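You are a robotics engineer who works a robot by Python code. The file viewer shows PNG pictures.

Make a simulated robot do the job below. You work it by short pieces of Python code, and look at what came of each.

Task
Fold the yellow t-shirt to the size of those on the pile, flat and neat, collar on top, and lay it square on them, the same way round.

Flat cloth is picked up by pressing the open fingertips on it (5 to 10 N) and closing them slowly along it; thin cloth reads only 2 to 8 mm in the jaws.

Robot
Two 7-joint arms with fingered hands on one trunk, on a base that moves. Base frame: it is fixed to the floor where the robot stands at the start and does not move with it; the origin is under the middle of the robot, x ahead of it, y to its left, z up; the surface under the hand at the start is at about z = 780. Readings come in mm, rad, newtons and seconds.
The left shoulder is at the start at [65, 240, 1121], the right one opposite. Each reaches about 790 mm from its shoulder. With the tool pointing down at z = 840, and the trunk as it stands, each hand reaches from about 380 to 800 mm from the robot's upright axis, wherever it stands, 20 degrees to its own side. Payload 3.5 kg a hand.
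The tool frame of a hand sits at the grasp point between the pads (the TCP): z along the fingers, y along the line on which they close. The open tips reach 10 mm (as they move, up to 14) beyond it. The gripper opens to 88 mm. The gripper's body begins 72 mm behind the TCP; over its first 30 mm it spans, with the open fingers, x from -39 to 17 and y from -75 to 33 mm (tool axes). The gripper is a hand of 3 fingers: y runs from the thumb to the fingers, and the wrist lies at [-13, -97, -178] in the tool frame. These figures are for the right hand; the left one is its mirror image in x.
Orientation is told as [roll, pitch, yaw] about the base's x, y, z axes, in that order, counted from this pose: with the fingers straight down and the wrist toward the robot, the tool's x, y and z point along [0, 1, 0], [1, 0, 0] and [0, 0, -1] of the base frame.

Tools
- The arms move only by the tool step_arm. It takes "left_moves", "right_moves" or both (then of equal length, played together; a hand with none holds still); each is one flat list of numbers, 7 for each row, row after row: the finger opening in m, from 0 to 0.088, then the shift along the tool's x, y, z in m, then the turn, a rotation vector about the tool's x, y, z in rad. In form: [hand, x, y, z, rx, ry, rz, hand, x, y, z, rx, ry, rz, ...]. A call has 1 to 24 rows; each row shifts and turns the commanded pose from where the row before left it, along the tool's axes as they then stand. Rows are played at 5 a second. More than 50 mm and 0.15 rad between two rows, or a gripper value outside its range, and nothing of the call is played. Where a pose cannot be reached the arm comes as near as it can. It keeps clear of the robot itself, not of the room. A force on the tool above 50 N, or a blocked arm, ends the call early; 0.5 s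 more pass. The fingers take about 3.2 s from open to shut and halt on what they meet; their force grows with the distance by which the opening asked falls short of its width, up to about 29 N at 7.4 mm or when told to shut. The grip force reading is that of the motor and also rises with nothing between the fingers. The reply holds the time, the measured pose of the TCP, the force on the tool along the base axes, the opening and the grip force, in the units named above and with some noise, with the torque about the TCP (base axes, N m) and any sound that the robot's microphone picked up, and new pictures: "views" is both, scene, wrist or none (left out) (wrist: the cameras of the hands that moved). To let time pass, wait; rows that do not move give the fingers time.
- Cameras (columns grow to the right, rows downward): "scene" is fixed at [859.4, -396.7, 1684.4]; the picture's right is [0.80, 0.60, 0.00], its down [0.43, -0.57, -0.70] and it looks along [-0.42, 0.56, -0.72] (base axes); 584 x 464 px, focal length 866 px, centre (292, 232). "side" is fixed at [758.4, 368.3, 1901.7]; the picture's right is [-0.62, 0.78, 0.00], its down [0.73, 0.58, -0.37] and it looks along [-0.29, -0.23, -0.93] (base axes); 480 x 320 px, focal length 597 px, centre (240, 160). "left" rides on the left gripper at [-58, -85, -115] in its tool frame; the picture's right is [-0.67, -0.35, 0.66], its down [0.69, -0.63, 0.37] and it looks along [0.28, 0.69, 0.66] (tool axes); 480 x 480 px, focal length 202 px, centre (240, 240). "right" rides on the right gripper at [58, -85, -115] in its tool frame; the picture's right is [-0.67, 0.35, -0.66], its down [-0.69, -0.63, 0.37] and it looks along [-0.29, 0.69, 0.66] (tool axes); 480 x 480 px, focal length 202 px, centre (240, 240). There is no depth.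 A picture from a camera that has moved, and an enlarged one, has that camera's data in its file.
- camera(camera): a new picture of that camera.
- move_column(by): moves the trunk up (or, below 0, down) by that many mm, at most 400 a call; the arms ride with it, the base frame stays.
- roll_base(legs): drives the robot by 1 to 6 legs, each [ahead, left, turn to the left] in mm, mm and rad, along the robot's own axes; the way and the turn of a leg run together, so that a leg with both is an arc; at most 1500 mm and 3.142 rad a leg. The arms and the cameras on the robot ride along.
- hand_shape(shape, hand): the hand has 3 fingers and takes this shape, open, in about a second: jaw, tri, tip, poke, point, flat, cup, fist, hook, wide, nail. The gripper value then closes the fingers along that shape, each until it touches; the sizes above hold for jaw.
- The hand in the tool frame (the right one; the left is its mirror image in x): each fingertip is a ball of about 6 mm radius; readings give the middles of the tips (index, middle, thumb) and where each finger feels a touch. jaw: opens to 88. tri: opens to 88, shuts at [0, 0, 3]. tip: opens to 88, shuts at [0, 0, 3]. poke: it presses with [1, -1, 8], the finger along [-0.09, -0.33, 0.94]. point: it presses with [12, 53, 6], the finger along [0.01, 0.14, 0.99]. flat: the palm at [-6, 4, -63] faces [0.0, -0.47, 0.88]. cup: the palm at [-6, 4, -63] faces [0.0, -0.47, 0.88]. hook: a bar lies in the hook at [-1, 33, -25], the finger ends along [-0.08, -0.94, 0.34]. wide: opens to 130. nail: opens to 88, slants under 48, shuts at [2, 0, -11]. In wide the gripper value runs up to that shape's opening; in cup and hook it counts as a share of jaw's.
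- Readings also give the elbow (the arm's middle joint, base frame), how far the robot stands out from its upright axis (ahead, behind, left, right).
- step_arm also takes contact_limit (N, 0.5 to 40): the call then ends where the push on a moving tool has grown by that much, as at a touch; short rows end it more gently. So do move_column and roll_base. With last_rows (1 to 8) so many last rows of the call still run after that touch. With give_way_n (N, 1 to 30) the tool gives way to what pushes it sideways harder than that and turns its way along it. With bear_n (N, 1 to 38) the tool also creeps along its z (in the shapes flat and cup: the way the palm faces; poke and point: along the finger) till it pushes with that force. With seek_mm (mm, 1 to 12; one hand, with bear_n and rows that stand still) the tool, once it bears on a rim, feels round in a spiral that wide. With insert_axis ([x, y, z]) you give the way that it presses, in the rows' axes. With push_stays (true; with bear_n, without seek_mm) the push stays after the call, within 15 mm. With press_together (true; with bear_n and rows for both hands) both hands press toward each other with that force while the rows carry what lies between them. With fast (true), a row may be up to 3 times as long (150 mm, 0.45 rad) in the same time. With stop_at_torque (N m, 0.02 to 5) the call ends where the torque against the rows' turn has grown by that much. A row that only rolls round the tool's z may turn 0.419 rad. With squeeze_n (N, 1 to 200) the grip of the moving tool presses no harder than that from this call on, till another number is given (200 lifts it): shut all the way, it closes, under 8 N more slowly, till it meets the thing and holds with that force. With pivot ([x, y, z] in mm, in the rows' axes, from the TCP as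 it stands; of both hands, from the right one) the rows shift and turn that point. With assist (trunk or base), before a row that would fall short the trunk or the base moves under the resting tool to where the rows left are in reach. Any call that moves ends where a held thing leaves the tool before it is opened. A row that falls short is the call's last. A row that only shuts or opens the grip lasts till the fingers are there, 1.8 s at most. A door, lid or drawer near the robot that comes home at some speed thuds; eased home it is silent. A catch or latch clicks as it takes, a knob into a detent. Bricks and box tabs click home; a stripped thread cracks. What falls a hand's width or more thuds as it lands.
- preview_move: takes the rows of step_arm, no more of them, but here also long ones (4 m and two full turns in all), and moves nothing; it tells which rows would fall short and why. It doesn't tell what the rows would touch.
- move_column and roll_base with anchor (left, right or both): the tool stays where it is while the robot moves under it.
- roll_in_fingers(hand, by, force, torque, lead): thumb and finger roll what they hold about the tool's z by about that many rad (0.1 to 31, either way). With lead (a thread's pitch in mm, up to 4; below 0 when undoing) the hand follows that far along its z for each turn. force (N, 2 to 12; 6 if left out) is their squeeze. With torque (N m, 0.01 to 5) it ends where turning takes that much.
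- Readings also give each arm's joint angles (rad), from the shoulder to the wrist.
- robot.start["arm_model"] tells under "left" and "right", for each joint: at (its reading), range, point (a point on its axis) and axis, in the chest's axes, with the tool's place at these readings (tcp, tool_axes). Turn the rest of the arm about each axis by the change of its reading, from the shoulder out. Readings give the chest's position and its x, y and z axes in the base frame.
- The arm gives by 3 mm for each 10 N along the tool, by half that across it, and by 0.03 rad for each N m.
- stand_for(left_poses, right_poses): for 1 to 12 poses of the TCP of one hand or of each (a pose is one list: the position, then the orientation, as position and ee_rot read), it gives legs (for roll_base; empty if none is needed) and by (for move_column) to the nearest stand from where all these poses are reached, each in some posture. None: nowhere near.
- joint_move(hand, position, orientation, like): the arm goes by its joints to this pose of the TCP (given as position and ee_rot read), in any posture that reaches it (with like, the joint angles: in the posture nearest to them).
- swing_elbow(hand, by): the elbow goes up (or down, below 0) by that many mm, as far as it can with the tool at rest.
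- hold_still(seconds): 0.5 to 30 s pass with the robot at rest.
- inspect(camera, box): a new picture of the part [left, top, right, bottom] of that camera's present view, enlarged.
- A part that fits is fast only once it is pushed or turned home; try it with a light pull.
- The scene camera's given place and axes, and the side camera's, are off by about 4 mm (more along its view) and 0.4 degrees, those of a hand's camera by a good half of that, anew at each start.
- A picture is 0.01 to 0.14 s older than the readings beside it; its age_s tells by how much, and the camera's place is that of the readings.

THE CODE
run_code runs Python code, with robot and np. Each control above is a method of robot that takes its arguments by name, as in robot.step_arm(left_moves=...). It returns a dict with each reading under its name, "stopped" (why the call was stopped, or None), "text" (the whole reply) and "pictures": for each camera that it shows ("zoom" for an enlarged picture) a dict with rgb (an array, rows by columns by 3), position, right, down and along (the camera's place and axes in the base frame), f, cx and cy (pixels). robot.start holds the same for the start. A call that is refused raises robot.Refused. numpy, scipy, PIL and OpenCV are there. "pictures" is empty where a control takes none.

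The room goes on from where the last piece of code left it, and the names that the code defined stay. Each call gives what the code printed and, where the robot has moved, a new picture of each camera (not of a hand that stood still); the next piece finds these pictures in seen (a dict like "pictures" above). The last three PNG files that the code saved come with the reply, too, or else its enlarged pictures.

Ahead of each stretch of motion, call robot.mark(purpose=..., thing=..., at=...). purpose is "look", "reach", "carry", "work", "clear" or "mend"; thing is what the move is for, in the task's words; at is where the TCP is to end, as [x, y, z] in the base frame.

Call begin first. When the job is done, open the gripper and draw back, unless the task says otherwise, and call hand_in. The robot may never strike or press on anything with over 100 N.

Request:
begin()

```text
The code runs in /workdir/runs/start0.
clock: 0.0
left_position: [436.3, 352.8, 997.5]
left_ee_rot: [-0.002, 0.004, 0.002]
left_contact_force: [0.0, 0.0, 0.0]
left_moment: [0.0, 0.0, 0.0]
left_finger_gap: 87.7
left_grip_force: 0.1
left_shape: jaw
left_fingertips: [[-5.2, 49.5, 2.3], [9.5, 50.3, 3.1], [0.2, -50.1, 0.6]]
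left_joint angles: [0.295, 1.452, 0.166, 2.257, 1.716, -1.67, 1.26]
left_elbow: [123.0, 536.0, 1093.0]
right_position: [405.1, -5.1, 1045.9]
right_ee_rot: [-0.002, 0.002, 0.0]
right_contact_force: [0.0, 0.0, 0.0]
right_moment: [0.0, 0.0, 0.0]
right_finger_gap: 87.7
right_grip_force: 0.1
right_shape: jaw
right_fingertips: [[5.0, 49.3, 2.2], [-9.3, 50.2, 2.9], [-0.2, -50.2, 0.9]]
right_joint angles: [2.105, 0.787, -1.415, 2.197, -2.391, 1.854, -1.838]
right_elbow: [345.0, -299.0, 1279.0]
trunk travel left (down, up): [-205.0, 250.0]
robot x, y, heading: [-0.9, 1.9, 0.002]
stands out: [500.0, 230.0, 610.0, 360.0]
chest position: [22.9, 1.5, 1126.6]
chest axes: [[0.9859, -0.0002, -0.1676], [0.0, 1.0, -0.0014], [0.1676, 0.0013, 0.9859]]
at 0 s; pictures: scene, right, left, side
```

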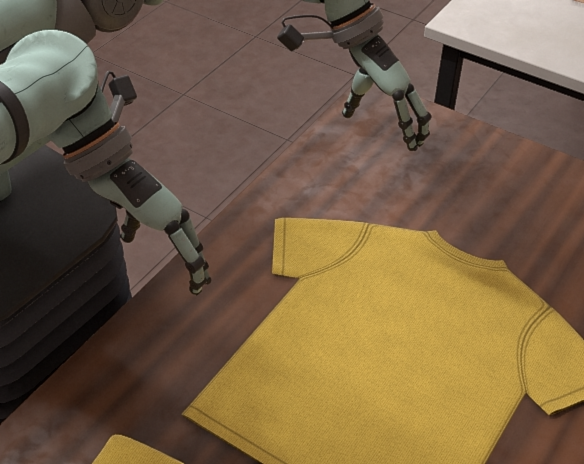

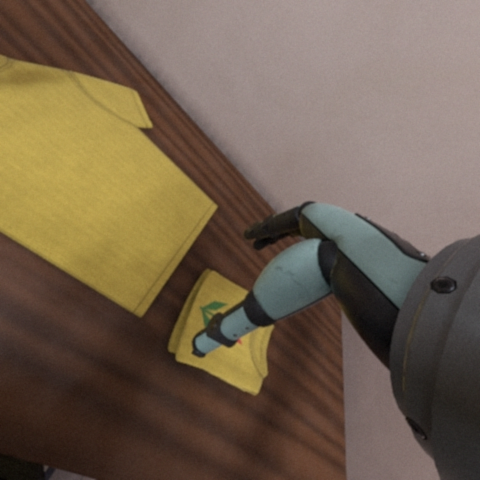

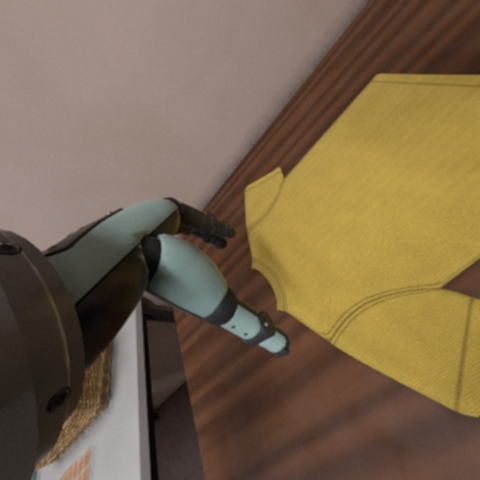

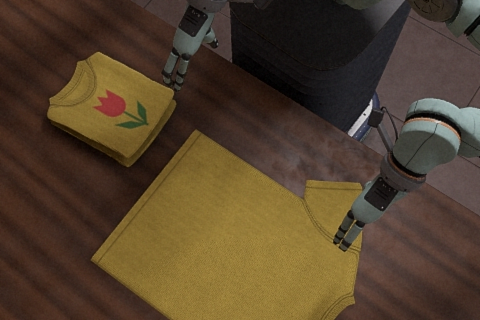

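```python
import numpy as np, cv2
from PIL import Image
print(robot.start.keys())
P=robot.start['pictures']
for k,v in P.items():
    print(k,{a:(np.round(b,3) if a!='rgb' else b.shape) for a,b in v.items()})
print(robot.start['arm_model'])
z=robot.inspect(camera='side',box=[30,35,190,180])
z2=robot.inspect(camera='scene',box=[160,180,584,464])
print(z['text'])
```

```text
dict_keys(['stopped', 'text', 'clock', 'left_position', 'left_ee_rot', 'left_contact_force', 'left_moment', 'left_finger_gap', 'left_grip_force', 'left_shape', 'left_fingertips', 'left_joint angles', 'left_elbow', 'right_position', 'right_ee_rot', 'right_contact_force', 'right_moment', 'right_finger_gap', 'right_grip_force', 'right_shape', 'right_fingertips', 'right_joint angles', 'right_elbow', 'trunk travel left (down, up)', 'robot x, y, heading', 'stands out', 'chest position', 'chest axes', 'pictures', 'arm_model'])
scene {'position': array([ 859.4, -396.7, 1684.4]), 'right': array([0.801, 0.599, 0.   ]), 'down': array([ 0.43 , -0.575, -0.696]), 'along': array([-0.417,  0.557, -0.718]), 'f': np.float64(865.8), 'cx': np.float64(292.0), 'cy': np.float64(232.0), 'age_s': np.float64(0.043), 'rgb': (464, 584, 3)}
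right {'position': array([ 318.9,   53.4, 1161.5]), 'right': array([ 0.35 , -0.67 ,  0.654]), 'down': array([-0.631, -0.685, -0.365]), 'along': array([ 0.693, -0.285, -0.662]), 'f': np.float64(202.1), 'cx': np.float64(240.0), 'cy': np.float64(240.0), 'age_s': np.float64(0.026), 'rgb': (480, 480, 3)}
left {'position': array([ 350.7,  295.9, 1113.4]), 'right': array([-0.351, -0.67 , -0.654]), 'down': array([-0.632,  0.685, -0.362]), 'along': array([ 0.691,  0.286, -0.664]), 'f': np.float64(202.1), 'cx': np.float64(240.0), 'cy': np.float64(240.0), 'age_s': np.float64(0.049), 'rgb': (480, 480, 3)}
side {'position': array([ 758.4,  368.3, 1901.7]), 'right': array([-0.624,  0.782,  0.   ]), 'down': array([ 0.726,  0.579, -0.372]), 'along': array([-0.29 , -0.232, -0.928]), 'f': np.float64(597.1), 'cx': np.float64(240.0), 'cy': np.float64(160.0), 'age_s': np.float64(0.05), 'rgb': (320, 480, 3)}
{'left': {'at': [0.29444, 1.45142, 0.16581, 2.25601, 1.71636, -1.67011, 1.26048], 'range': [[-1.15192, 2.96706], [-0.40143, 2.56563], [-2.56563, 2.56563], [0.03491, 2.51327], [-2.86234, 2.86234], [-2.86234, 2.86234], [-3.00197, 3.00197]], 'point': [[36.6, 171.5, 1.0], [42.4, 238.6, 2.0], [53.1, 327.9, -7.1], [104.0, 534.3, -15.8], [179.9, 493.5, 26.4], [300.6, 362.5, 104.0], [340.6, 362.6, 66.2]], 'axis': [[0.001, -0.9549, -0.2968], [0.9562, -0.0859, 0.2797], [-0.1182, -0.9879, 0.1007], [0.4219, -0.1417, -0.8955], [-0.6212, 0.6742, -0.3994], [-0.9295, -0.2659, -0.2555], [-0.7266, -0.0016, 0.6871]], 'slides': [False, False, False, False, False, False, False], 'tcp': [425.8, 350.1, -55.2], 'tool_axes': [[-0.0017, 1.0, 0.0004], [0.986, 0.0016, 0.1667], [0.1667, 0.0007, -0.986]]}, 'right': {'at': [2.10452, 0.78627, -1.41581, 2.19667, -2.39075, 1.85424, -1.83853], 'range': [[-1.15192, 2.96706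], [-0.40143, 2.56563], [-2.56563, 2.56563], [0.03491, 2.51327], [-2.86234, 2.86234], [-2.86234, 2.86234], [-3.00197, 3.00197]], 'point': [[36.7, -174.5, 0.6], [53.8, -233.1, 29.2], [122.4, -261.5, 80.7], [291.7, -300.4, 203.5], [297.8, -205.1, 195.0], [261.5, -20.7, 145.2], [301.5, -20.7, 107.5]], 'axis': [[-0.0006, -0.9557, 0.2942], [0.511, -0.2532, -0.8214], [0.7596, -0.3142, 0.5695], [-0.567, 0.1089, 0.8165], [-0.1869, 0.9484, -0.2563], [-0.2085, 0.2294, -0.9507], [0.728, 0.0008, -0.6856]], 'slides': [False, False, False, False, False, False, False], 'tcp': [387.0, -7.9, -13.7], 'tool_axes': [[-0.0006, 1.0, 0.0005], [0.9856, 0.0005, 0.1689], [0.1689, 0.0006, -0.9856]]}}
2.21 times; it has an f, cx and cy of its own
at 0 s; pictures: 002_zoom.png, 003_zoom.png
```

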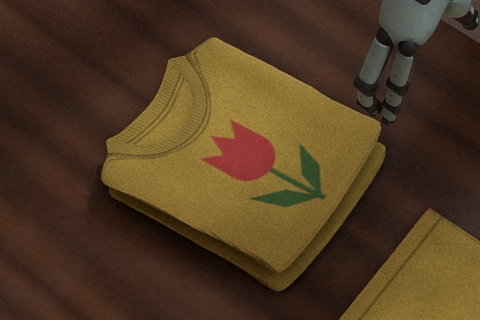

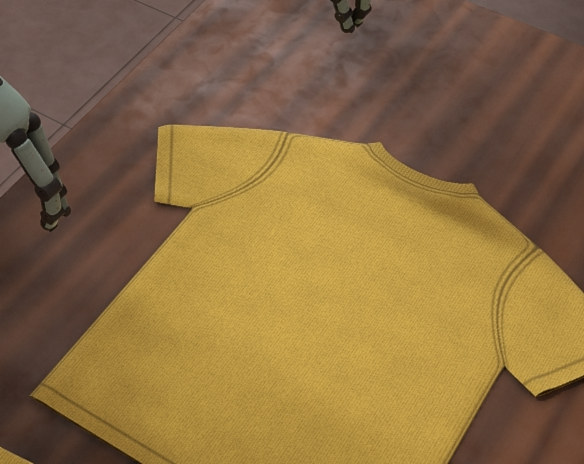

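```python
def proj(c,p):
    d=np.asarray(p,float)-c['position']
    a=d@c['along']
    return np.stack([c['cx']+c['f']*(d@c['right'])/a, c['cy']+c['f']*(d@c['down'])/a],-1)
def ray(c,u,v):
    d=c['along']+c['right']*(u-c['cx'])/c['f']+c['down']*(v-c['cy'])/c['f']
    return d/np.linalg.norm(d)
def bp(c,u,v,z=780):
    d=ray(c,u,v); return c['position']+d*(z-c['position'][2])/d[2]
def tri(obs):
    A=np.zeros((3,3));b=np.zeros(3)
    for c,u,v in obs:
        d=ray(c,u,v);M=np.eye(3)-np.outer(d,d);A+=M;b+=M@c['position']
    p=np.linalg.solve(A,b)
    return p,[np.round(proj(c,p)-[u,v],1) for c,u,v in obs]
def ortho(c,z=782,x0=250,x1=1150,y0=-600,y1=600,s=1.0,grid=100):
    # picture: up = +x, left = +y
    H=int((x1-x0)*s);W=int((y1-y0)*s)
    X=x1-(np.arange(H)+.5)/s;Y=y1-(np.arange(W)+.5)/s
    XX,YY=np.meshgrid(X,Y,indexing='ij')
    pts=np.stack([XX,YY,np.full_like(XX,z)],-1)
    uv=proj(c,pts).astype(np.float32)
    bad=((pts-c['position'])@c['along'])<=0
    uv[bad]=-100
    im=cv2.remap(np.ascontiguousarray(c['rgb']),uv[...,0]-.5,uv[...,1]-.5,cv2.INTER_CUBIC)
    if grid:
        ov=im.copy()
        for x in range(int(np.ceil(x0/grid))*grid,int(x1)+1,grid):
            r=int((x1-x)*s);cv2.line(ov,(0,r),(W,r),(255,255,255),1);cv2.putText(im,str(x),(2,r-2),0,0.4,(0,255,255),1);cv2.putText(ov,str(x),(2,r-2),0,0.4,(0,255,255),1)
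        for y in range(int(np.ceil(y0/grid))*grid,int(y1)+1,grid):
            q=int((y1-y)*s);cv2.line(ov,(q,0),(q,H),(255,255,255),1);cv2.putText(im,str(y),(q+2,12),0,0.4,(0,255,255),1);cv2.putText(ov,str(y),(q+2,12),0,0.4,(0,255,255),1)
        im=cv2.addWeighted(im,.7,ov,.3,0)
    return im
def save(im,n): Image.fromarray(im).save(n)
save(ortho(P['side'],s=.8),'o1.png');save(ortho(P['scene'],s=.8),'o2.png');save(ortho(P['right'],s=.8),'o3.png')
```

```text
at 0 s; pictures: o1.png, o2.png, o3.png
```

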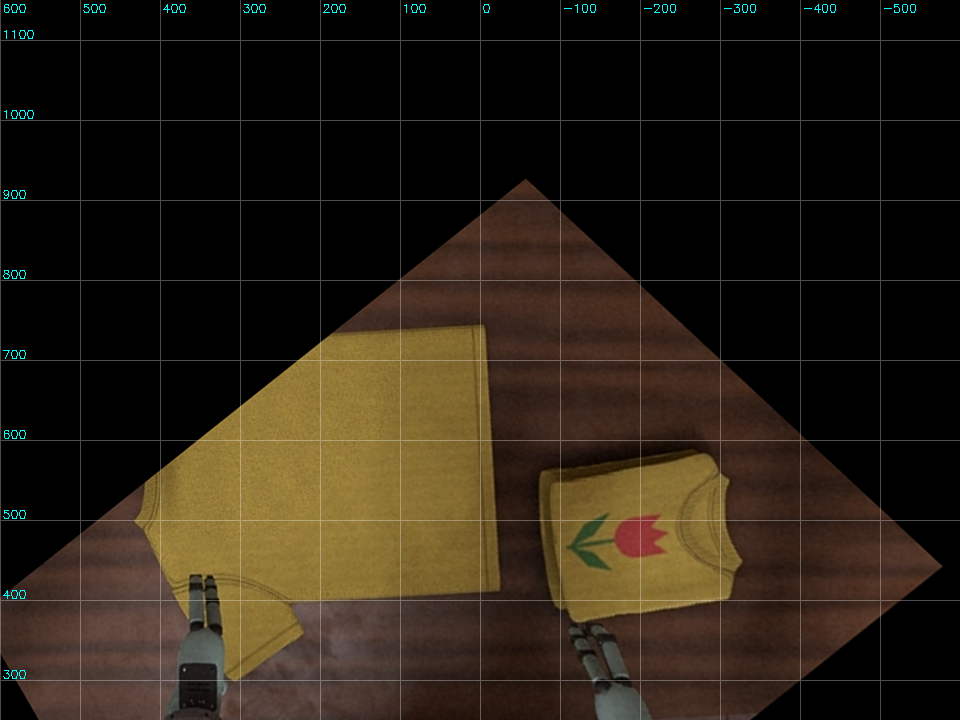

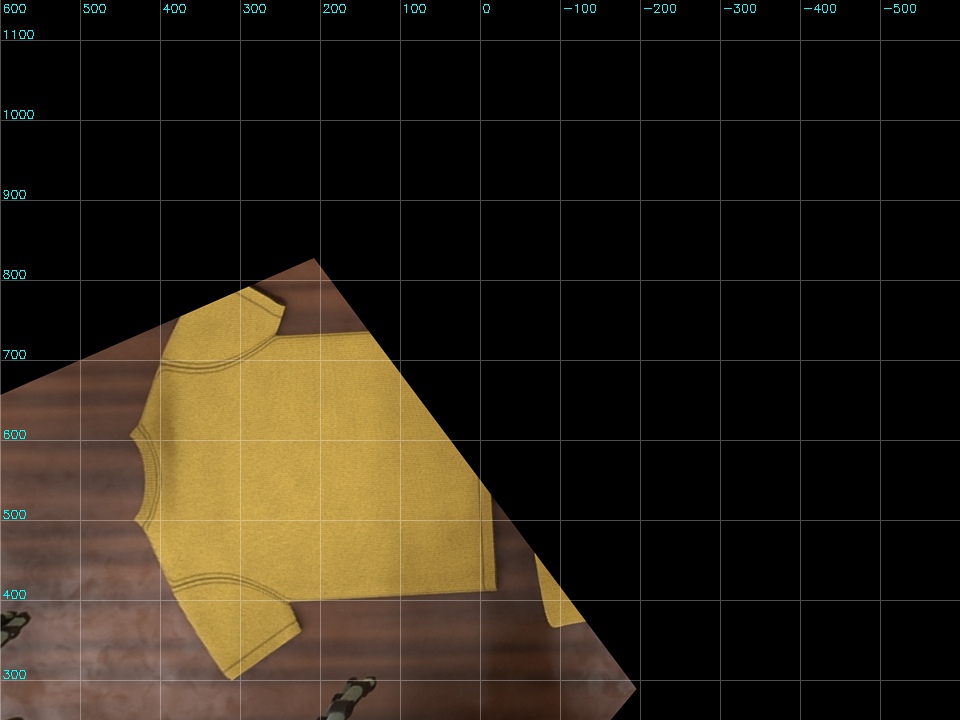

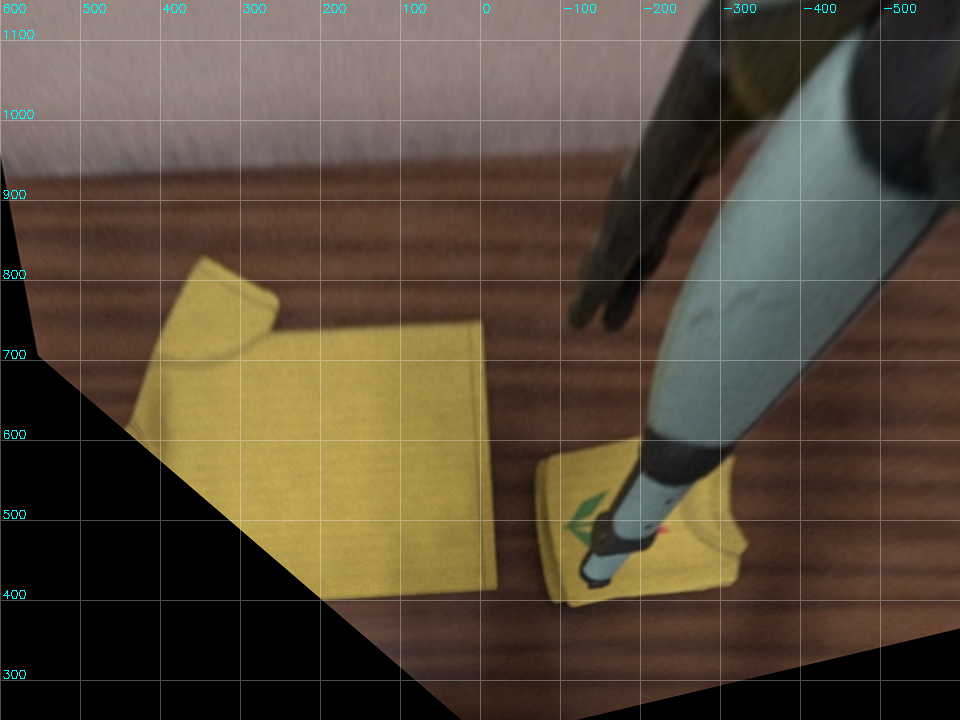

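```python
Zs=robot.inspect(camera='side',box=[40,40,184,176])['pictures']['zoom']
Zr=robot.inspect(camera='right',box=[155,260,285,400])['pictures']['zoom']
Zc=robot.inspect(camera='scene',box=[70,390,230,464])['pictures']['zoom']
for z in (Zs,Zr,Zc): print(z['rgb'].shape,z['f'],z['cx'],z['cy'])
save(cv2.resize(Zs['rgb'],None,fx=2.5,fy=2.5,interpolation=cv2.INTER_CUBIC),'a.png')
save(cv2.resize(Zr['rgb'],None,fx=2,fy=2,interpolation=cv2.INTER_CUBIC),'b.png')
save(ortho(P['left'],s=.8,x0=150,x1=1050,y0=-400,y1=800),'c.png')
```

```text
(320, 480, 3) 1405.0 541.2 282.4
(480, 480, 3) 692.8 308.6 -68.6
(464, 584, 3) 3160.3 810.3 -382.8
at 0 s; pictures: a.png, b.png, c.png
```

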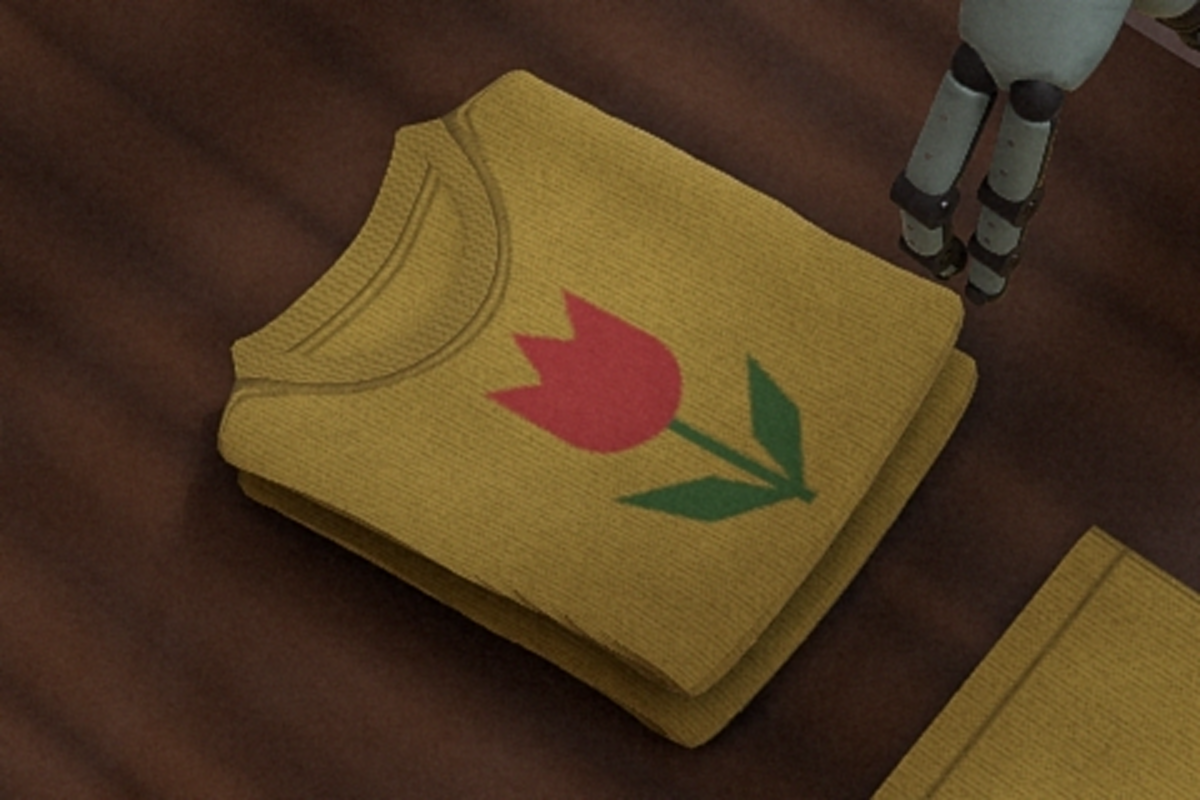

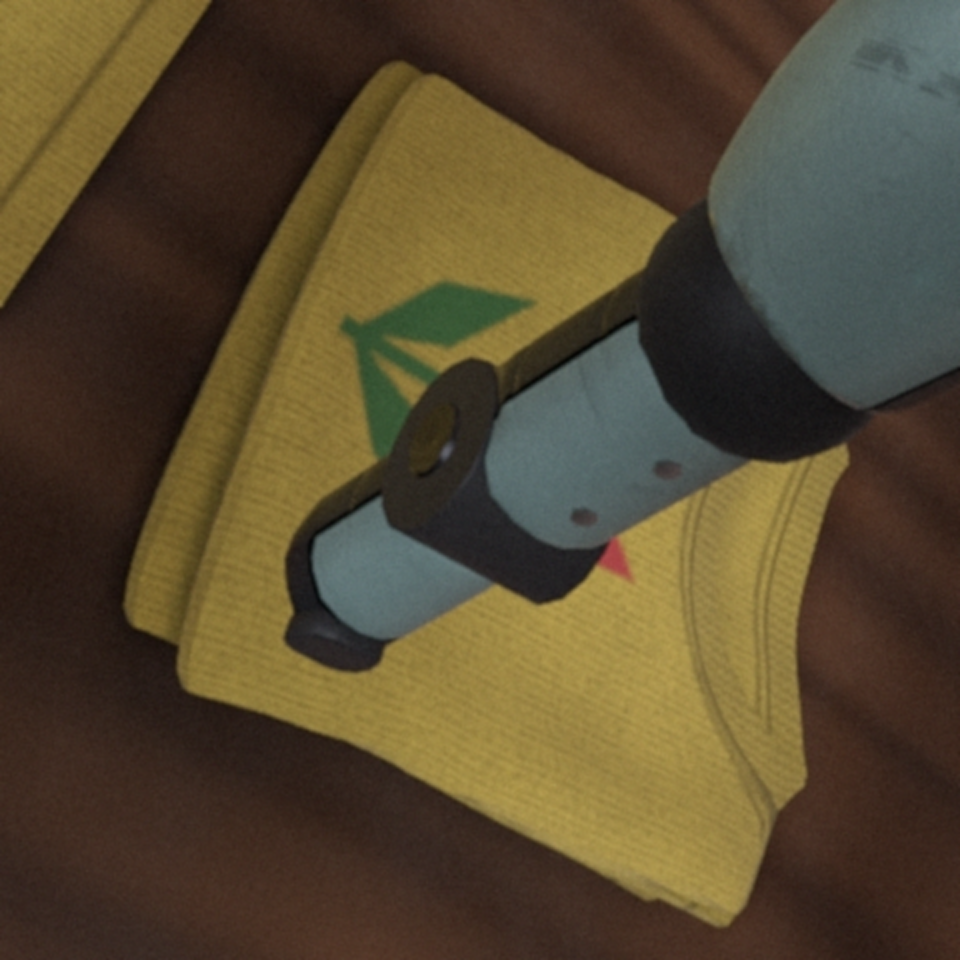

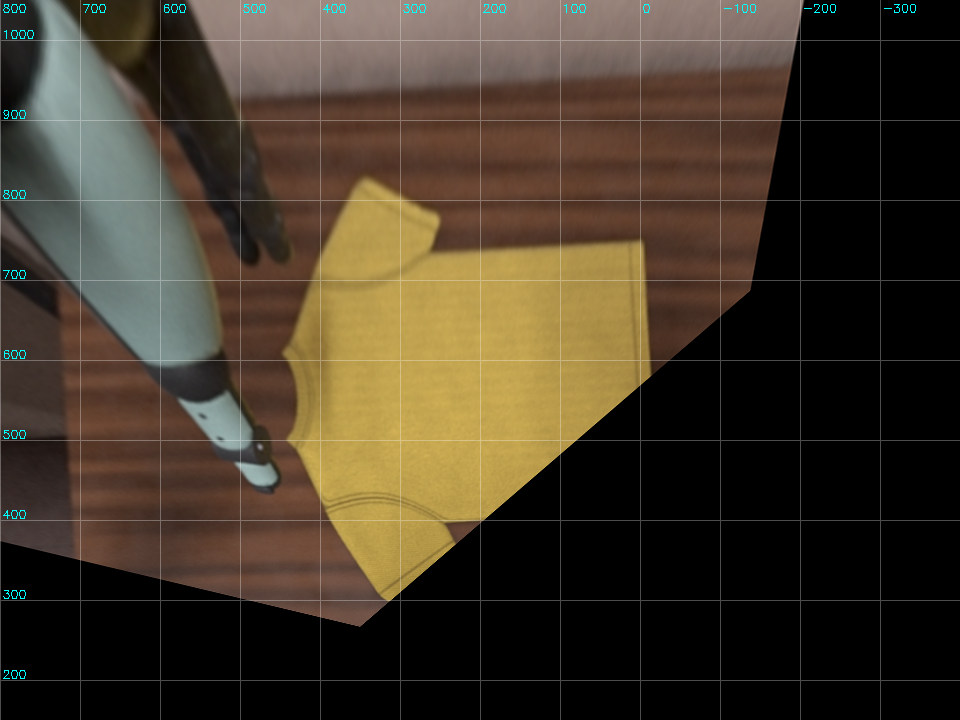

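```python
pp={'stem':((813,497),(343,323)),'leaf_far':((616,501),(538,301)),'petal_near':((565,289),(634,583)),'collar_near':((398,131),(806,781)),'collar_far':((232,346),(849,458)),
'top_near_fold':((960,295),(182,688)),'top_far_fold':((697,696),(432,74)),'top_near_sh':((519,70),(726,926)),'bot_near_fold':((976,365),(126,620)),'bot_far_fold':((694,747),(398,62))}
for k,(a,b) in pp.items():
    p,e=tri([(Zs,a[0]/2.5,a[1]/2.5),(Zr,b[0]/2,b[1]/2)]);print(k,np.round(p,1),e)
sp={'hem_near':[('side',196,129.5),('scene',182,414),('right',141,316)],
'hem_far':[('side',91,260),('right',217,207),('left',378,73)],
'sl_near_top':[('side',361,183),('scene',276,218),('left',474,416)],
'sl_near_bot':[('side',307,180),('scene',273,274)],
'pit_near':[('side',303,198),('scene',299,278),('left',443,287)],
'col_near':[('side',355,303),('scene',436,230),('left',281,312)],
'col_far':[('scene',503,261),('left',251,266)],
'pit_far':[('scene',526,394),('left',285,177),('right',138,127)],
'sl_far_bot':[('scene',549,415),('left',279,167),('right',152,127)],
'sl_far_top':[('left',245,186),('right',137,91)]}
for k,o in sp.items():
    p,e=tri([(P[c],u,v) for c,u,v in o]);print(k,np.round(p,1),[np.round(bp(P[c],u,v,784)[:2]) for c,u,v in o])
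save(ortho(Zs,z=812,x0=350,x1=650,y0=-350,y1=-20,s=3,grid=50),'a.png')
print('table edge',bp(P['side'],140,5,780),bp(P['side'],480,215,780),bp(P['scene'],0,418,780),bp(P['scene'],290,140,780))
```

```text
stem [474.5 -91.1 819.2] [array([1.7, 1.4]), array([2.9, 1.6])]
leaf_far [ 517.6 -142.6  819.7] [array([1.2, 1.2]), array([1.9, 1.3])]
petal_near [ 469.  -212.7  818.3] [array([1.1, 1.6]), array([2.2, 1.9])]
collar_near [ 457.8 -307.8  809.7] [array([0.9, 2.1]), array([2.4, 2.8])]
collar_far [ 556.2 -291.1  811.2] [array([1.3, 2.4]), array([2.6, 2.3])]
top_near_fold [ 384.6 -102.2  818.4] [array([2.4, 2.1]), array([5.2, 2.9])]
top_far_fold [552.8 -74.3 819. ] [array([0.2, 0. ]), array([0.2, 0.1])]
top_near_sh [ 412.  -292.2  808. ] [array([1. , 2.5]), array([2.9, 3.7])]
bot_near_fold [394.1 -90.  795.8] [array([2. , 1.5]), array([4. , 1.9])]
bot_far_fold [562.9 -71.1 796.7] [array([0.7, 0.4]), array([0.9, 0.5])]
hem_near [413.7 -21.  786.1] [array([412., -23.]), array([413., -21.]), array([415., -19.])]
hem_far [743.1  -2.2 784.4] [array([743.,  -4.]), array([740.,  -1.]), array([746.,  -4.])]
sl_near_top [299.7 311.8 785.4] [array([297., 308.]), array([300., 311.]), array([300., 316.])]
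sl_near_bot [361.8 221.2 785.2] [array([359., 220.]), array([364., 222.])]
pit_near [395.2 239.3 782.2] [array([394., 236.]), array([397., 238.]), array([396., 243.])]
col_near [496.4 436.  777.5] [array([498., 432.]), array([501., 431.]), array([491., 436.])]
col_far [607.9 440.4 784.1] [array([607., 435.]), array([612., 445.])]
pit_far [732.4 258.6 783.9] [array([732., 253.]), array([734., 260.]), array([735., 262.])]
sl_far_bot [769.1 248.1 785.8] [array([767., 242.]), array([776., 251.]), array([772., 251.])]
sl_far_top [826.7 344.2 786. ] [array([832., 345.]), array([827., 345.])]
table edge [ 253.45946918 -323.09742688  780.        ] [205.779636   526.73123623 780.        ] [ 239.19024309 -154.94963455  780.        ] [206.54599923 470.13989075 780.        ]
at 0 s; pictures: a.png
```

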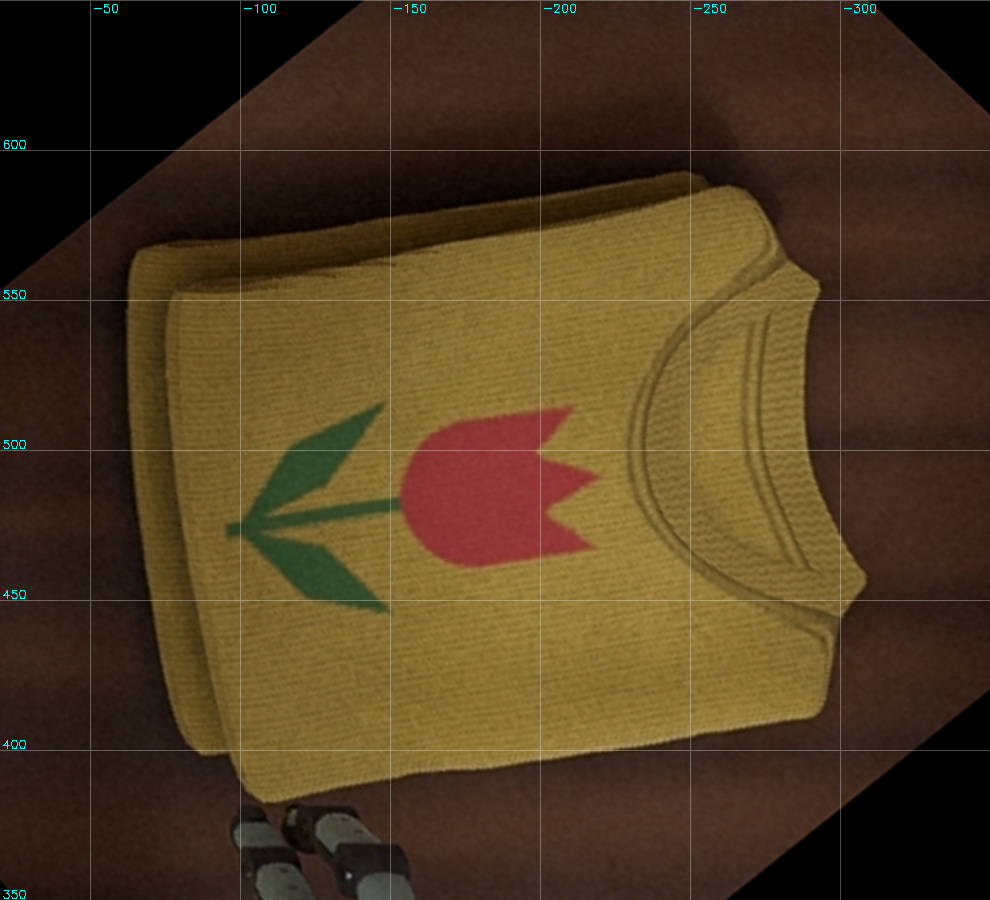

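```python
from scipy.spatial.transform import Rotation as Rot, Slerp
R0=np.array([[0,1,0],[1,0,0],[0,0,-1.]]).T
def RR(rpy): return Rot.from_euler('xyz',rpy).as_matrix()@R0
def rpy_of(R): return Rot.from_matrix(R@R0.T).as_euler('xyz')
th=np.radians(3.3);U=np.array([np.cos(th),np.sin(th),0]);V=np.array([-np.sin(th),np.cos(th),0]);O=np.array([578.4,-11.6,0])
def S(a,l,z): return O+a*U+l*V+[0,0,z]
def toS(p): d=np.r_[p[0],p[1],0]-O; return np.array([d@U,d@V])
def pose(p,r): return [float(x) for x in list(p)+list(r)]
def sf(L=None,R=None):
    k={}
    if L:k['left_poses']=L
    if R:k['right_poses']=R
    r=robot.stand_for(**k);print(r['text'] if isinstance(r,dict) else r);return r
sf([pose(S(232,310,788),[0,0,th])],[pose(S(150,15,788),[0,0,th])])
sf([pose(S(232,310,788),[0,0,th-.5])],[pose(S(150,15,788),[0,0,th])])
sf([pose(S(232,310,788),[0,0,th]),pose(S(-60,310,800),[0,-.6,th])],[pose(S(150,15,788),[0,0,th]),pose(S(20,15,800),[0,-.6,th])])
sf([pose(S(-232,310,788),[0,0,th]),pose(S(60,310,800),[0,.6,th])],[pose(S(-150,15,788),[0,0,th]),pose(S(-20,15,800),[0,.6,th])])
sf([pose(S(-232,310,788),[0,0,th]),pose(S(232,310,788),[0,0,th])],[pose(S(-150,15,788),[0,0,th]),pose(S(150,15,788),[0,0,th])])
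```

```text
legs: [[150.0, 0.0, 0.0]]
by: -100.0
legs: [[150.0, 0.0, 0.0]]
by: -100.0
legs: [[75.0, 225.0, 0.0]]
by: -100.0
legs: [[75.0, 225.0, 0.0]]
by: 0.0
legs: None
by: None
at 0 s; pictures: scene, side
```

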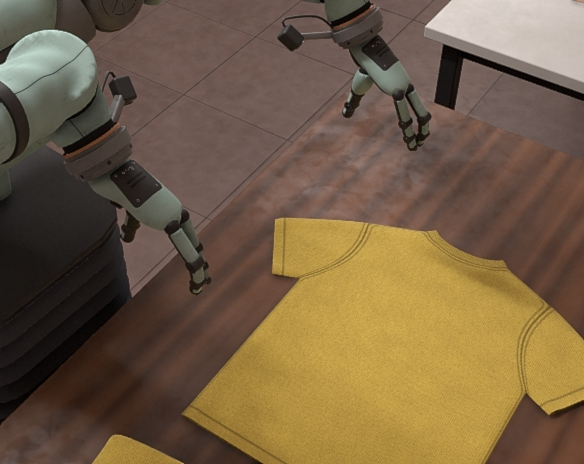

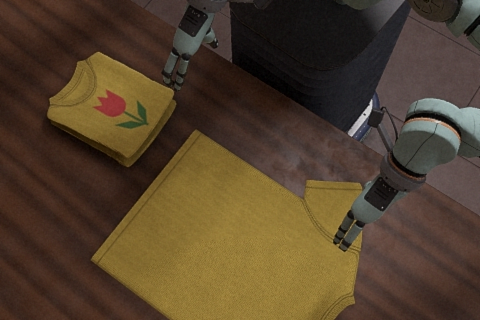

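```python
Z1=robot.inspect(camera='side',box=[200,0,440,160])['pictures']['zoom']
Z2=robot.inspect(camera='scene',box=[0,120,260,440])['pictures']['zoom']
save(cv2.resize(np.clip(255*(Z1['rgb']/255.)**.6,0,255).astype(np.uint8),None,fx=2,fy=2,interpolation=cv2.INTER_CUBIC),'a.png')
save(cv2.resize(np.clip(255*(Z2['rgb']/255.)**.6,0,255).astype(np.uint8),None,fx=2,fy=2,interpolation=cv2.INTER_CUBIC),'b.png')
st=dict(robot.start)
def cur(h): return np.array(st[h+'_position'],float),RR(st[h+'_ee_rot'])
def rows_from(p,R,wps):
    out=[]
    for q,Q,g in wps:
        out+= [g/1000.]+list(R.T@(np.asarray(q,float)-p)/1000.)+list(Rot.from_matrix(R.T@Q).as_rotvec())
        p,R=np.asarray(q,float),Q
    return [float(x) for x in out]
p,R=cur('left')
r=robot.preview_move(left_moves=rows_from(p,R,[(S(a,310,790),RR([0,0,th]),40) for a in (100,130,160,190,232)]));print(r['text'])
p,R=cur('right')
r=robot.preview_move(right_moves=rows_from(p,R,[(S(a,15,790),RR([0,0,th]),40) for a in (100,130,150)]));print(r['text'])
```

```text
left hand would fall short: row 4, 5 (row 4: the arm is stretched; short by 9.0 mm and 0.0 rad; the last pose is in reach with the trunk moved by -150.0 mm; with assist the robot looks for a place from which the rows are in reach)
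left fingertips at the last pose, as now bent (base frame): [[840.0, 308.0, 790.0], [841.0, 322.0, 789.0], [741.0, 308.0, 791.0]]
right hand would fall short: row 2, 3 (row 2: the arm is stretched; short by 10.0 mm and 0.0 rad; the last pose is in reach with the trunk moved by -150.0 mm; with assist the robot looks for a place from which the rows are in reach)
right fingertips at the last pose, as now bent (base frame): [[775.0, 19.0, 790.0], [777.0, 5.0, 789.0], [677.0, 8.0, 791.0]]
at 0 s; pictures: scene, side, a.png, b.png
```

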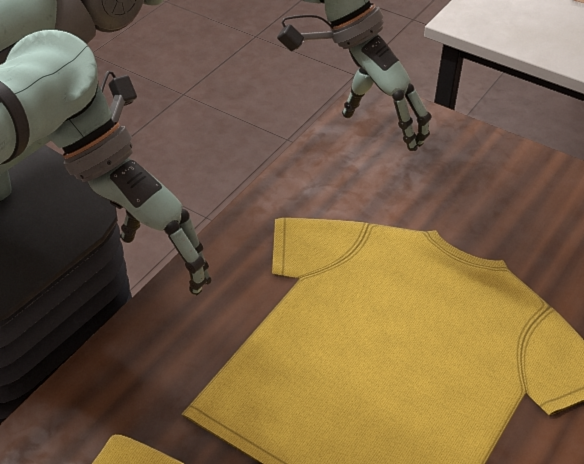

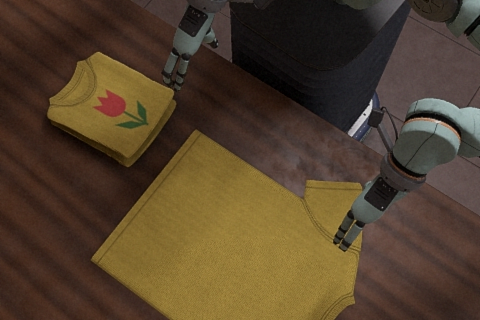

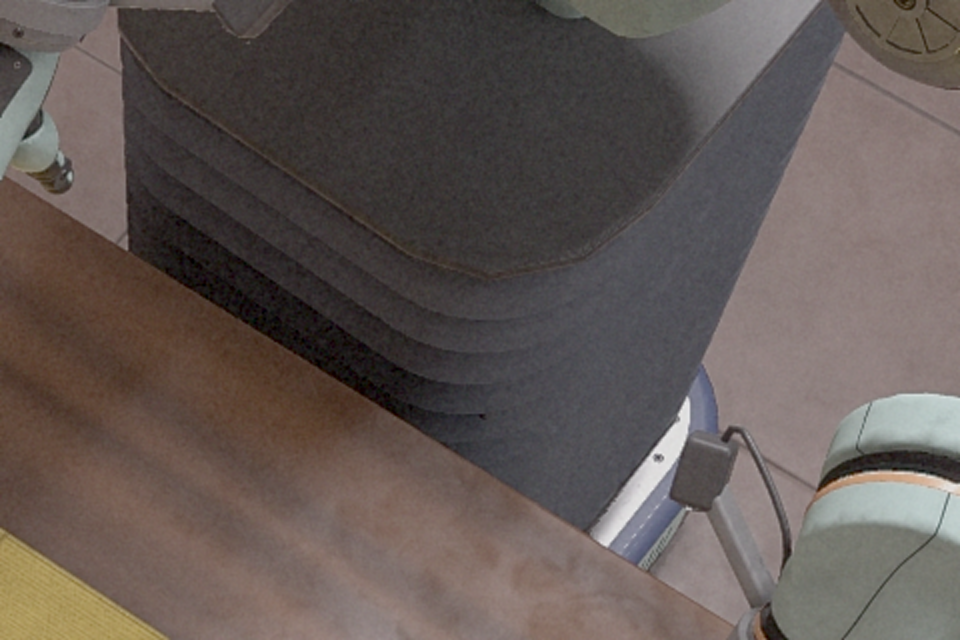

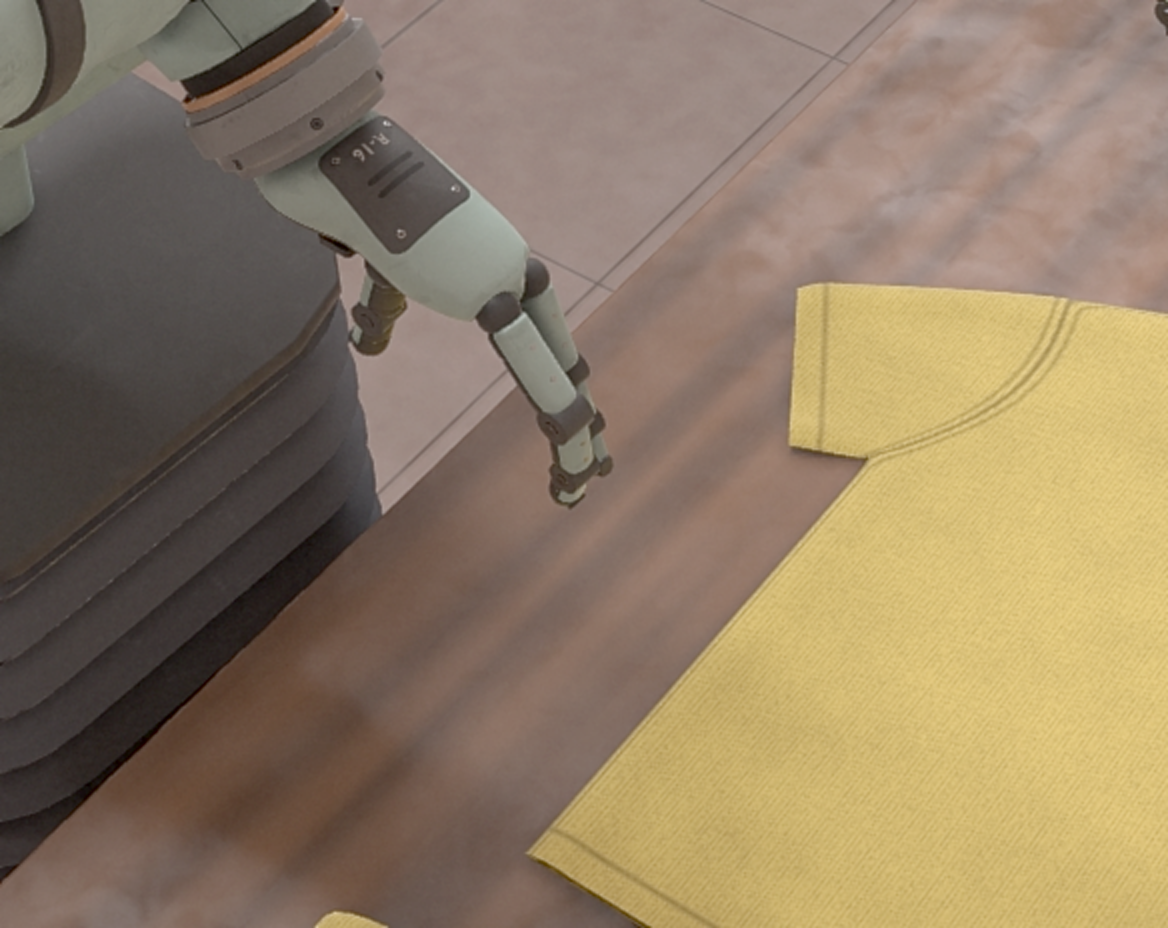

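```python
print(tri([(Z1,490/2,275/2),(Z2,300/2,345/2)]))
print(tri([(Z1,585/2,258/2),(Z2,337/2,285/2)]))
print(tri([(Z1,165/2,90/2),(Z2,10/2,580/2)]))
AM=robot.start['arm_model']
def fk(h,q,full=False):
    m=AM[h];R=np.eye(3);t=np.zeros(3);pts=[];axs=[]
    for a0,pt,ax,qi in zip(m['at'],m['point'],m['axis'],q):
        pt=np.array(pt);ax=np.array(ax)/np.linalg.norm(ax)
        pts.append(R@pt+t);axs.append(R@ax)
        Ri=Rot.from_rotvec(ax*(qi-a0)).as_matrix()
        t=R@(pt-Ri@pt)+t;R=R@Ri
    p=R@np.array(m['tcp'])+t;T=R@np.array(m['tool_axes']).T
    return (p,T,np.array(pts),np.array(axs)) if full else (p,T)
C=np.array(st['chest axes']).T;cp=np.array(st['chest position'])
for h in('left','right'):
    p,T=fk(h,st[h+'_joint angles']);print(cp+C@p,np.round(C@T,2))
# what the planner says for some stands
for by in [(S(232,310,788),S(150,15,788)),(S(215,300,788),S(150,15,788))]:
    for pit in (0,-.2,-.4):
        print(pit);sf([pose(by[0],[0,pit,th])],[pose(by[1],[0,pit,th])])
```

```text
(array([156.72524121, 106.44003905, 822.66084089]), [array([-0.5,  1.5]), array([-1.6, -1.1])])
(array([132.89896497, 143.8077575 , 827.81879845]), [array([-4.4, 11.4]), array([-10.5,  -7.6])])
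(array([188.4413308 , -82.50228189, 856.73658524]), [array([ 0.3, -0.9]), array([0.9, 0.5])])
[ 433.44069036  351.25805146 1000.68490512] [[-0.  1.  0.]
 [ 1.  0.  0.]
 [ 0.  0. -1.]]
[ 402.22688756   -6.39611029 1048.75114085] [[-0.  1.  0.]
 [ 1.  0.  0.]
 [ 0.  0. -1.]]
0
legs: [[150.0, 0.0, 0.0]]
by: -100.0
-0.2
legs: [[150.0, 0.0, 0.0]]
by: -100.0
-0.4
legs: [[75.0, 0.0, 0.0]]
by: -100.0
0
legs: [[150.0, 0.0, 0.0]]
by: -100.0
-0.2
legs: [[75.0, 0.0, 0.0]]
by: -100.0
-0.4
legs: []
by: -200.0
at 0 s; pictures: scene, side
```

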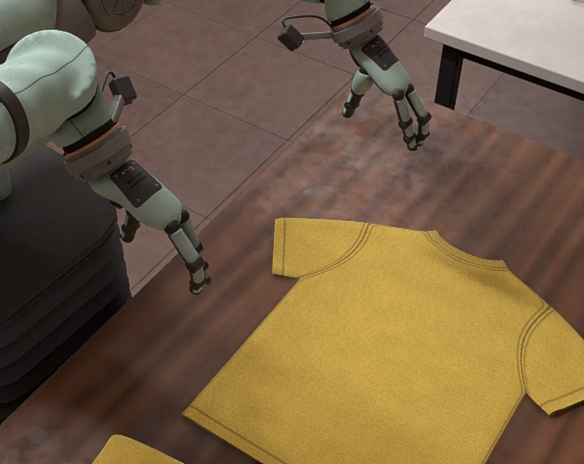

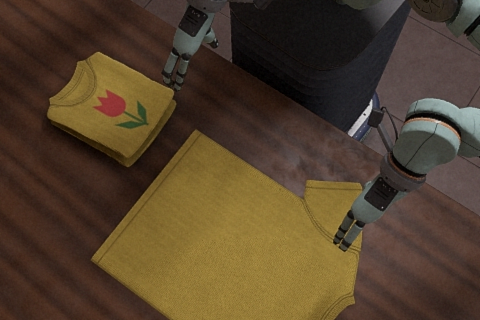

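```python
def upd(r,show=True):
    for k,v in r.items():
        if k not in('pictures',): st[k]=v
    if show:
        print('stopped',r.get('stopped'),'t',r.get('clock'))
        for h in('left','right'):
            if h+'_position' in r: print(h,r[h+'_position'],r[h+'_ee_rot'],'F',r.get(h+'_contact_force'),'gap',r.get(h+'_finger_gap'),'grip',r.get(h+'_grip_force'),'elbow',r.get(h+'_elbow'))
    return r
robot.mark(purpose='reach',thing='yellow t-shirt (far sleeve and hem corner)',at=[436,353,897])
r=upd(robot.move_column(by=-100));print(r['text'])
```

```text
stopped None t 1.8
left [436.1, 352.6, 899.3] [-0.003, 0.005, 0.004] F [0.0, 0.6, 1.4] gap 87.7 grip 0.0 elbow [119.0, 542.0, 1019.0]
right [404.4, -5.0, 947.3] [0.0, -0.002, -0.002] F [-0.4, 0.8, -0.9] gap 87.7 grip 0.0 elbow [360.0, -287.0, 1215.0]
clock: 1.8
left_position: [436.1, 352.6, 899.3]
left_ee_rot: [-0.003, 0.005, 0.004]
left_contact_force: [0.0, 0.6, 1.4]
left_moment: [-0.06, 0.05, -0.02]
left_finger_gap: 87.7
left_grip_force: 0.0
left_shape: jaw
left_fingertips: [[-5.2, 49.5, 2.3], [9.5, 50.3, 3.1], [0.2, -50.1, 0.6]]
left_joint angles: [-0.129, 1.58, 0.745, 2.363, 1.803, -1.553, 1.265]
left_elbow: [119.0, 542.0, 1019.0]
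right_position: [404.4, -5.0, 947.3]
right_ee_rot: [0.0, -0.002, -0.002]
right_contact_force: [-0.4, 0.8, -0.9]
right_moment: [0.02, -0.11, -0.09]
right_finger_gap: 87.7
right_grip_force: 0.0
right_shape: jaw
right_fingertips: [[5.0, 49.3, 2.2], [-9.3, 50.2, 2.9], [-0.2, -50.2, 0.9]]
right_joint angles: [2.496, 0.833, -1.527, 2.304, -2.18, 1.749, -1.656]
right_elbow: [360.0, -287.0, 1215.0]
trunk travel left (down, up): [-105.0, 350.0]
robot x, y, heading: [-0.8, 1.9, 0.002]
stands out: [500.0, 240.0, 610.0, 350.0]
chest position: [69.1, 1.4, 1014.2]
chest axes: [[0.9476, -0.0005, -0.3193], [0.0, 1.0, -0.0014], [0.3193, 0.0013, 0.9476]]
at 2 s; pictures: scene, right, left, side
```

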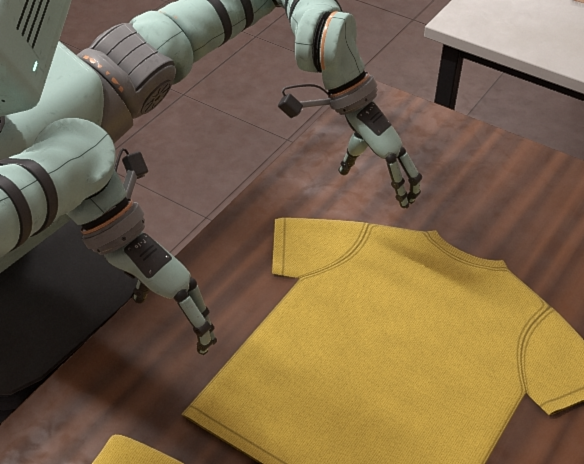

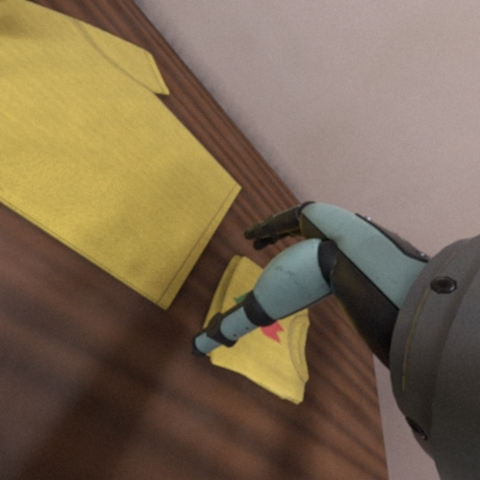

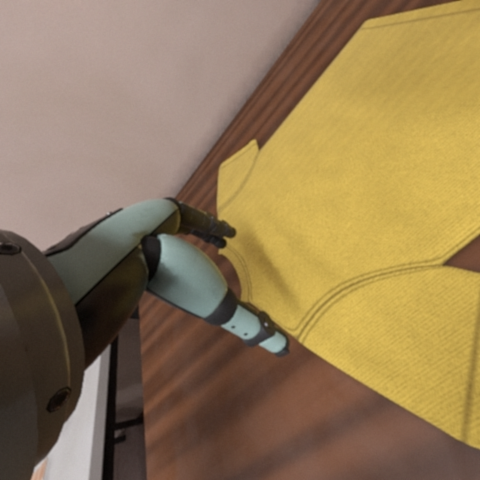

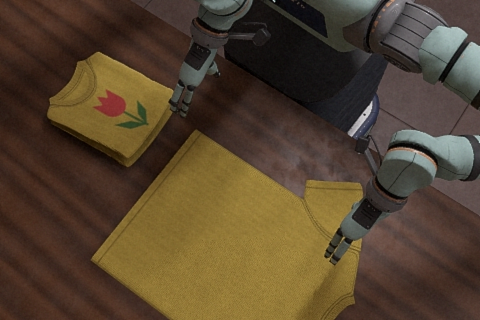

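```python
p,R=cur('left')
r=robot.preview_move(left_moves=rows_from(p,R,[(S(a,310,790),RR([0,0,th]),40) for a in (160,190,210,220,232,245)]));print(r['text'])
p,R=cur('right')
r=robot.preview_move(right_moves=rows_from(p,R,[(S(a,15,790),RR([0,0,th]),40) for a in (100,130,150,165)]));print(r['text'])
from scipy.optimize import least_squares
def chest(by=0,bx=0,byy=0,hd=0):
    # by: further change from the present height
    pit=np.radians(18.6-by*.09);cpos=np.array([69.1-by*.46,0,1014.2+by*1.15])
    Rz=Rot.from_euler('z',hd).as_matrix()
    return np.array([bx,byy,0])+Rz@cpos, Rz@Rot.from_euler('y',pit).as_matrix()
def ik(h,p,R,q0,ch):
    cpos,Cm=ch;pl=Cm.T@(p-cpos);Rl=Cm.T@R;rg=np.array(AM[h]['range'])
    def f(q):
        a,T=fk(h,q);return np.r_[a-pl,300*Rot.from_matrix(T@Rl.T).as_rotvec(),.5*(q-q0)]
    s=least_squares(f,np.clip(q0,rg[:,0]+.021,rg[:,1]-.021),bounds=(rg[:,0]+.02,rg[:,1]-.02))
    return s.x,np.linalg.norm(s.fun[:3]),np.linalg.norm(s.fun[3:6])/300
def test(h,poses,ch):
    q=np.array(st[h+'_joint angles']);o=[]
    for p,r in poses:
        q,e,a=ik(h,p,RR(r),q,ch);o.append((int(e),round(a,2),round(q[3],2)))
    return o
for by,bx,byy in[(0,0,0),(0,15,150),(-40,0,0),(-40,15,150),(-40,0,150)]:
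    ch=chest(by,bx,byy,th if byy else 0);print(by,bx,byy)
    print(' L',test('left',[(S(235,310,788),[0,0,th]),(S(87,310,900),[0,-.4,th]),(S(-60,310,800),[0,-.8,th]),(S(-235,310,788),[0,0,th]),(S(-87,310,900),[0,.3,th]),(S(60,310,800),[0,.6,th])],ch))
    print(' R',test('right',[(S(150,15,788),[0,0,th]),(S(87,15,850),[0,-.4,th]),(S(20,15,800),[0,-.8,th]),(S(-150,15,788),[0,0,th]),(S(-87,15,850),[0,.3,th]),(S(-20,15,800),[0,.6,th])],ch))
```

```text
every row is in reach
left fingertips at the last pose, as now bent (base frame): [[853.0, 308.0, 789.0], [854.0, 322.0, 788.0], [754.0, 308.0, 790.0]]
every row is in reach
right fingertips at the last pose, as now bent (base frame): [[790.0, 20.0, 787.0], [792.0, 6.0, 786.0], [691.0, 9.0, 788.0]]
0 0 0
 L [(0, np.float64(0.0), np.float64(0.6)), (0, np.float64(0.0), np.float64(1.96)), (0, np.float64(0.0), np.float64(2.44)), (64, np.float64(0.12), np.float64(2.49)), (0, np.float64(0.0), np.float64(2.04)), (43, np.float64(0.09), np.float64(1.31))]
 R [(0, np.float64(0.0), np.float64(0.9)), (0, np.float64(0.0), np.float64(1.66)), (18, np.float64(0.08), np.float64(1.85)), (0, np.float64(0.0), np.float64(2.27)), (0, np.float64(0.0), np.float64(1.89)), (0, np.float64(0.0), np.float64(1.3))]
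0 15 150
 L [(0, np.float64(0.0), np.float64(0.66)), (0, np.float64(0.0), np.float64(1.96)), (0, np.float64(0.0), np.float64(2.43)), (60, np.float64(0.12), np.float64(2.49)), (82, np.float64(0.2), np.float64(2.1)), (0, np.float64(0.0), np.float64(1.2))]
 R [(0, np.float64(0.0), np.float64(1.43)), (8, np.float64(0.05), np.float64(1.98)), (78, np.float64(0.29), np.float64(2.18)), (36, np.float64(0.06), np.float64(2.49)), (0, np.float64(0.0), np.float64(2.25)), (0, np.float64(0.0), np.float64(1.71))]
-40 0 0
 L [(71, np.float64(0.11), np.float64(1.22)), (0, np.float64(0.0), np.float64(1.9)), (5, np.float64(0.0), np.float64(2.49)), (77, np.float64(0.17), np.float64(2.49)), (0, np.float64(0.0), np.float64(2.05)), (20, np.float64(0.05), np.float64(1.24))]
 R [(0, np.float64(0.0), np.float64(1.08)), (0, np.float64(0.0), np.float64(1.75)), (10, np.float64(0.04), np.float64(2.0)), (0, np.float64(0.0), np.float64(2.34)), (0, np.float64(0.0), np.float64(1.94)), (0, np.float64(0.0), np.float64(1.4))]
-40 15 150
 L [(138, np.float64(0.21), np.float64(1.59)), (22, np.float64(0.04), np.float64(1.96)), (42, np.float64(0.09), np.float64(2.49)), (75, np.float64(0.17), np.float64(2.49)), (1, np.float64(0.0), np.float64(2.04)), (86, np.float64(0.19), np.float64(1.66))]
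 R [(0, np.float64(0.0), np.float64(1.55)), (0, np.float64(0.0), np.float64(2.11)), (74, np.float64(0.25), np.float64(2.33)), (52, np.float64(0.11), np.float64(2.49)), (0, np.float64(0.0), np.float64(2.29)), (0, np.float64(0.0), np.float64(1.8))]
-40 0 150
 L [(149, np.float64(0.22), np.float64(1.57)), (28, np.float64(0.05), np.float64(1.92)), (38, np.float64(0.09), np.float64(2.49)), (65, np.float64(0.15), np.float64(2.49)), (5, np.float64(0.01), np.float64(1.99)), (94, np.float64(0.2), np.float64(1.64))]
 R [(0, np.float64(0.0), np.float64(1.47)), (0, np.float64(0.0), np.float64(2.06)), (72, np.float64(0.28), np.float64(2.26)), (42, np.float64(0.09), np.float64(2.49)), (0, np.float64(0.0), np.float64(2.24)), (0, np.float64(0.0), np.float64(1.73))]
at 2 s; pictures: scene, side
```

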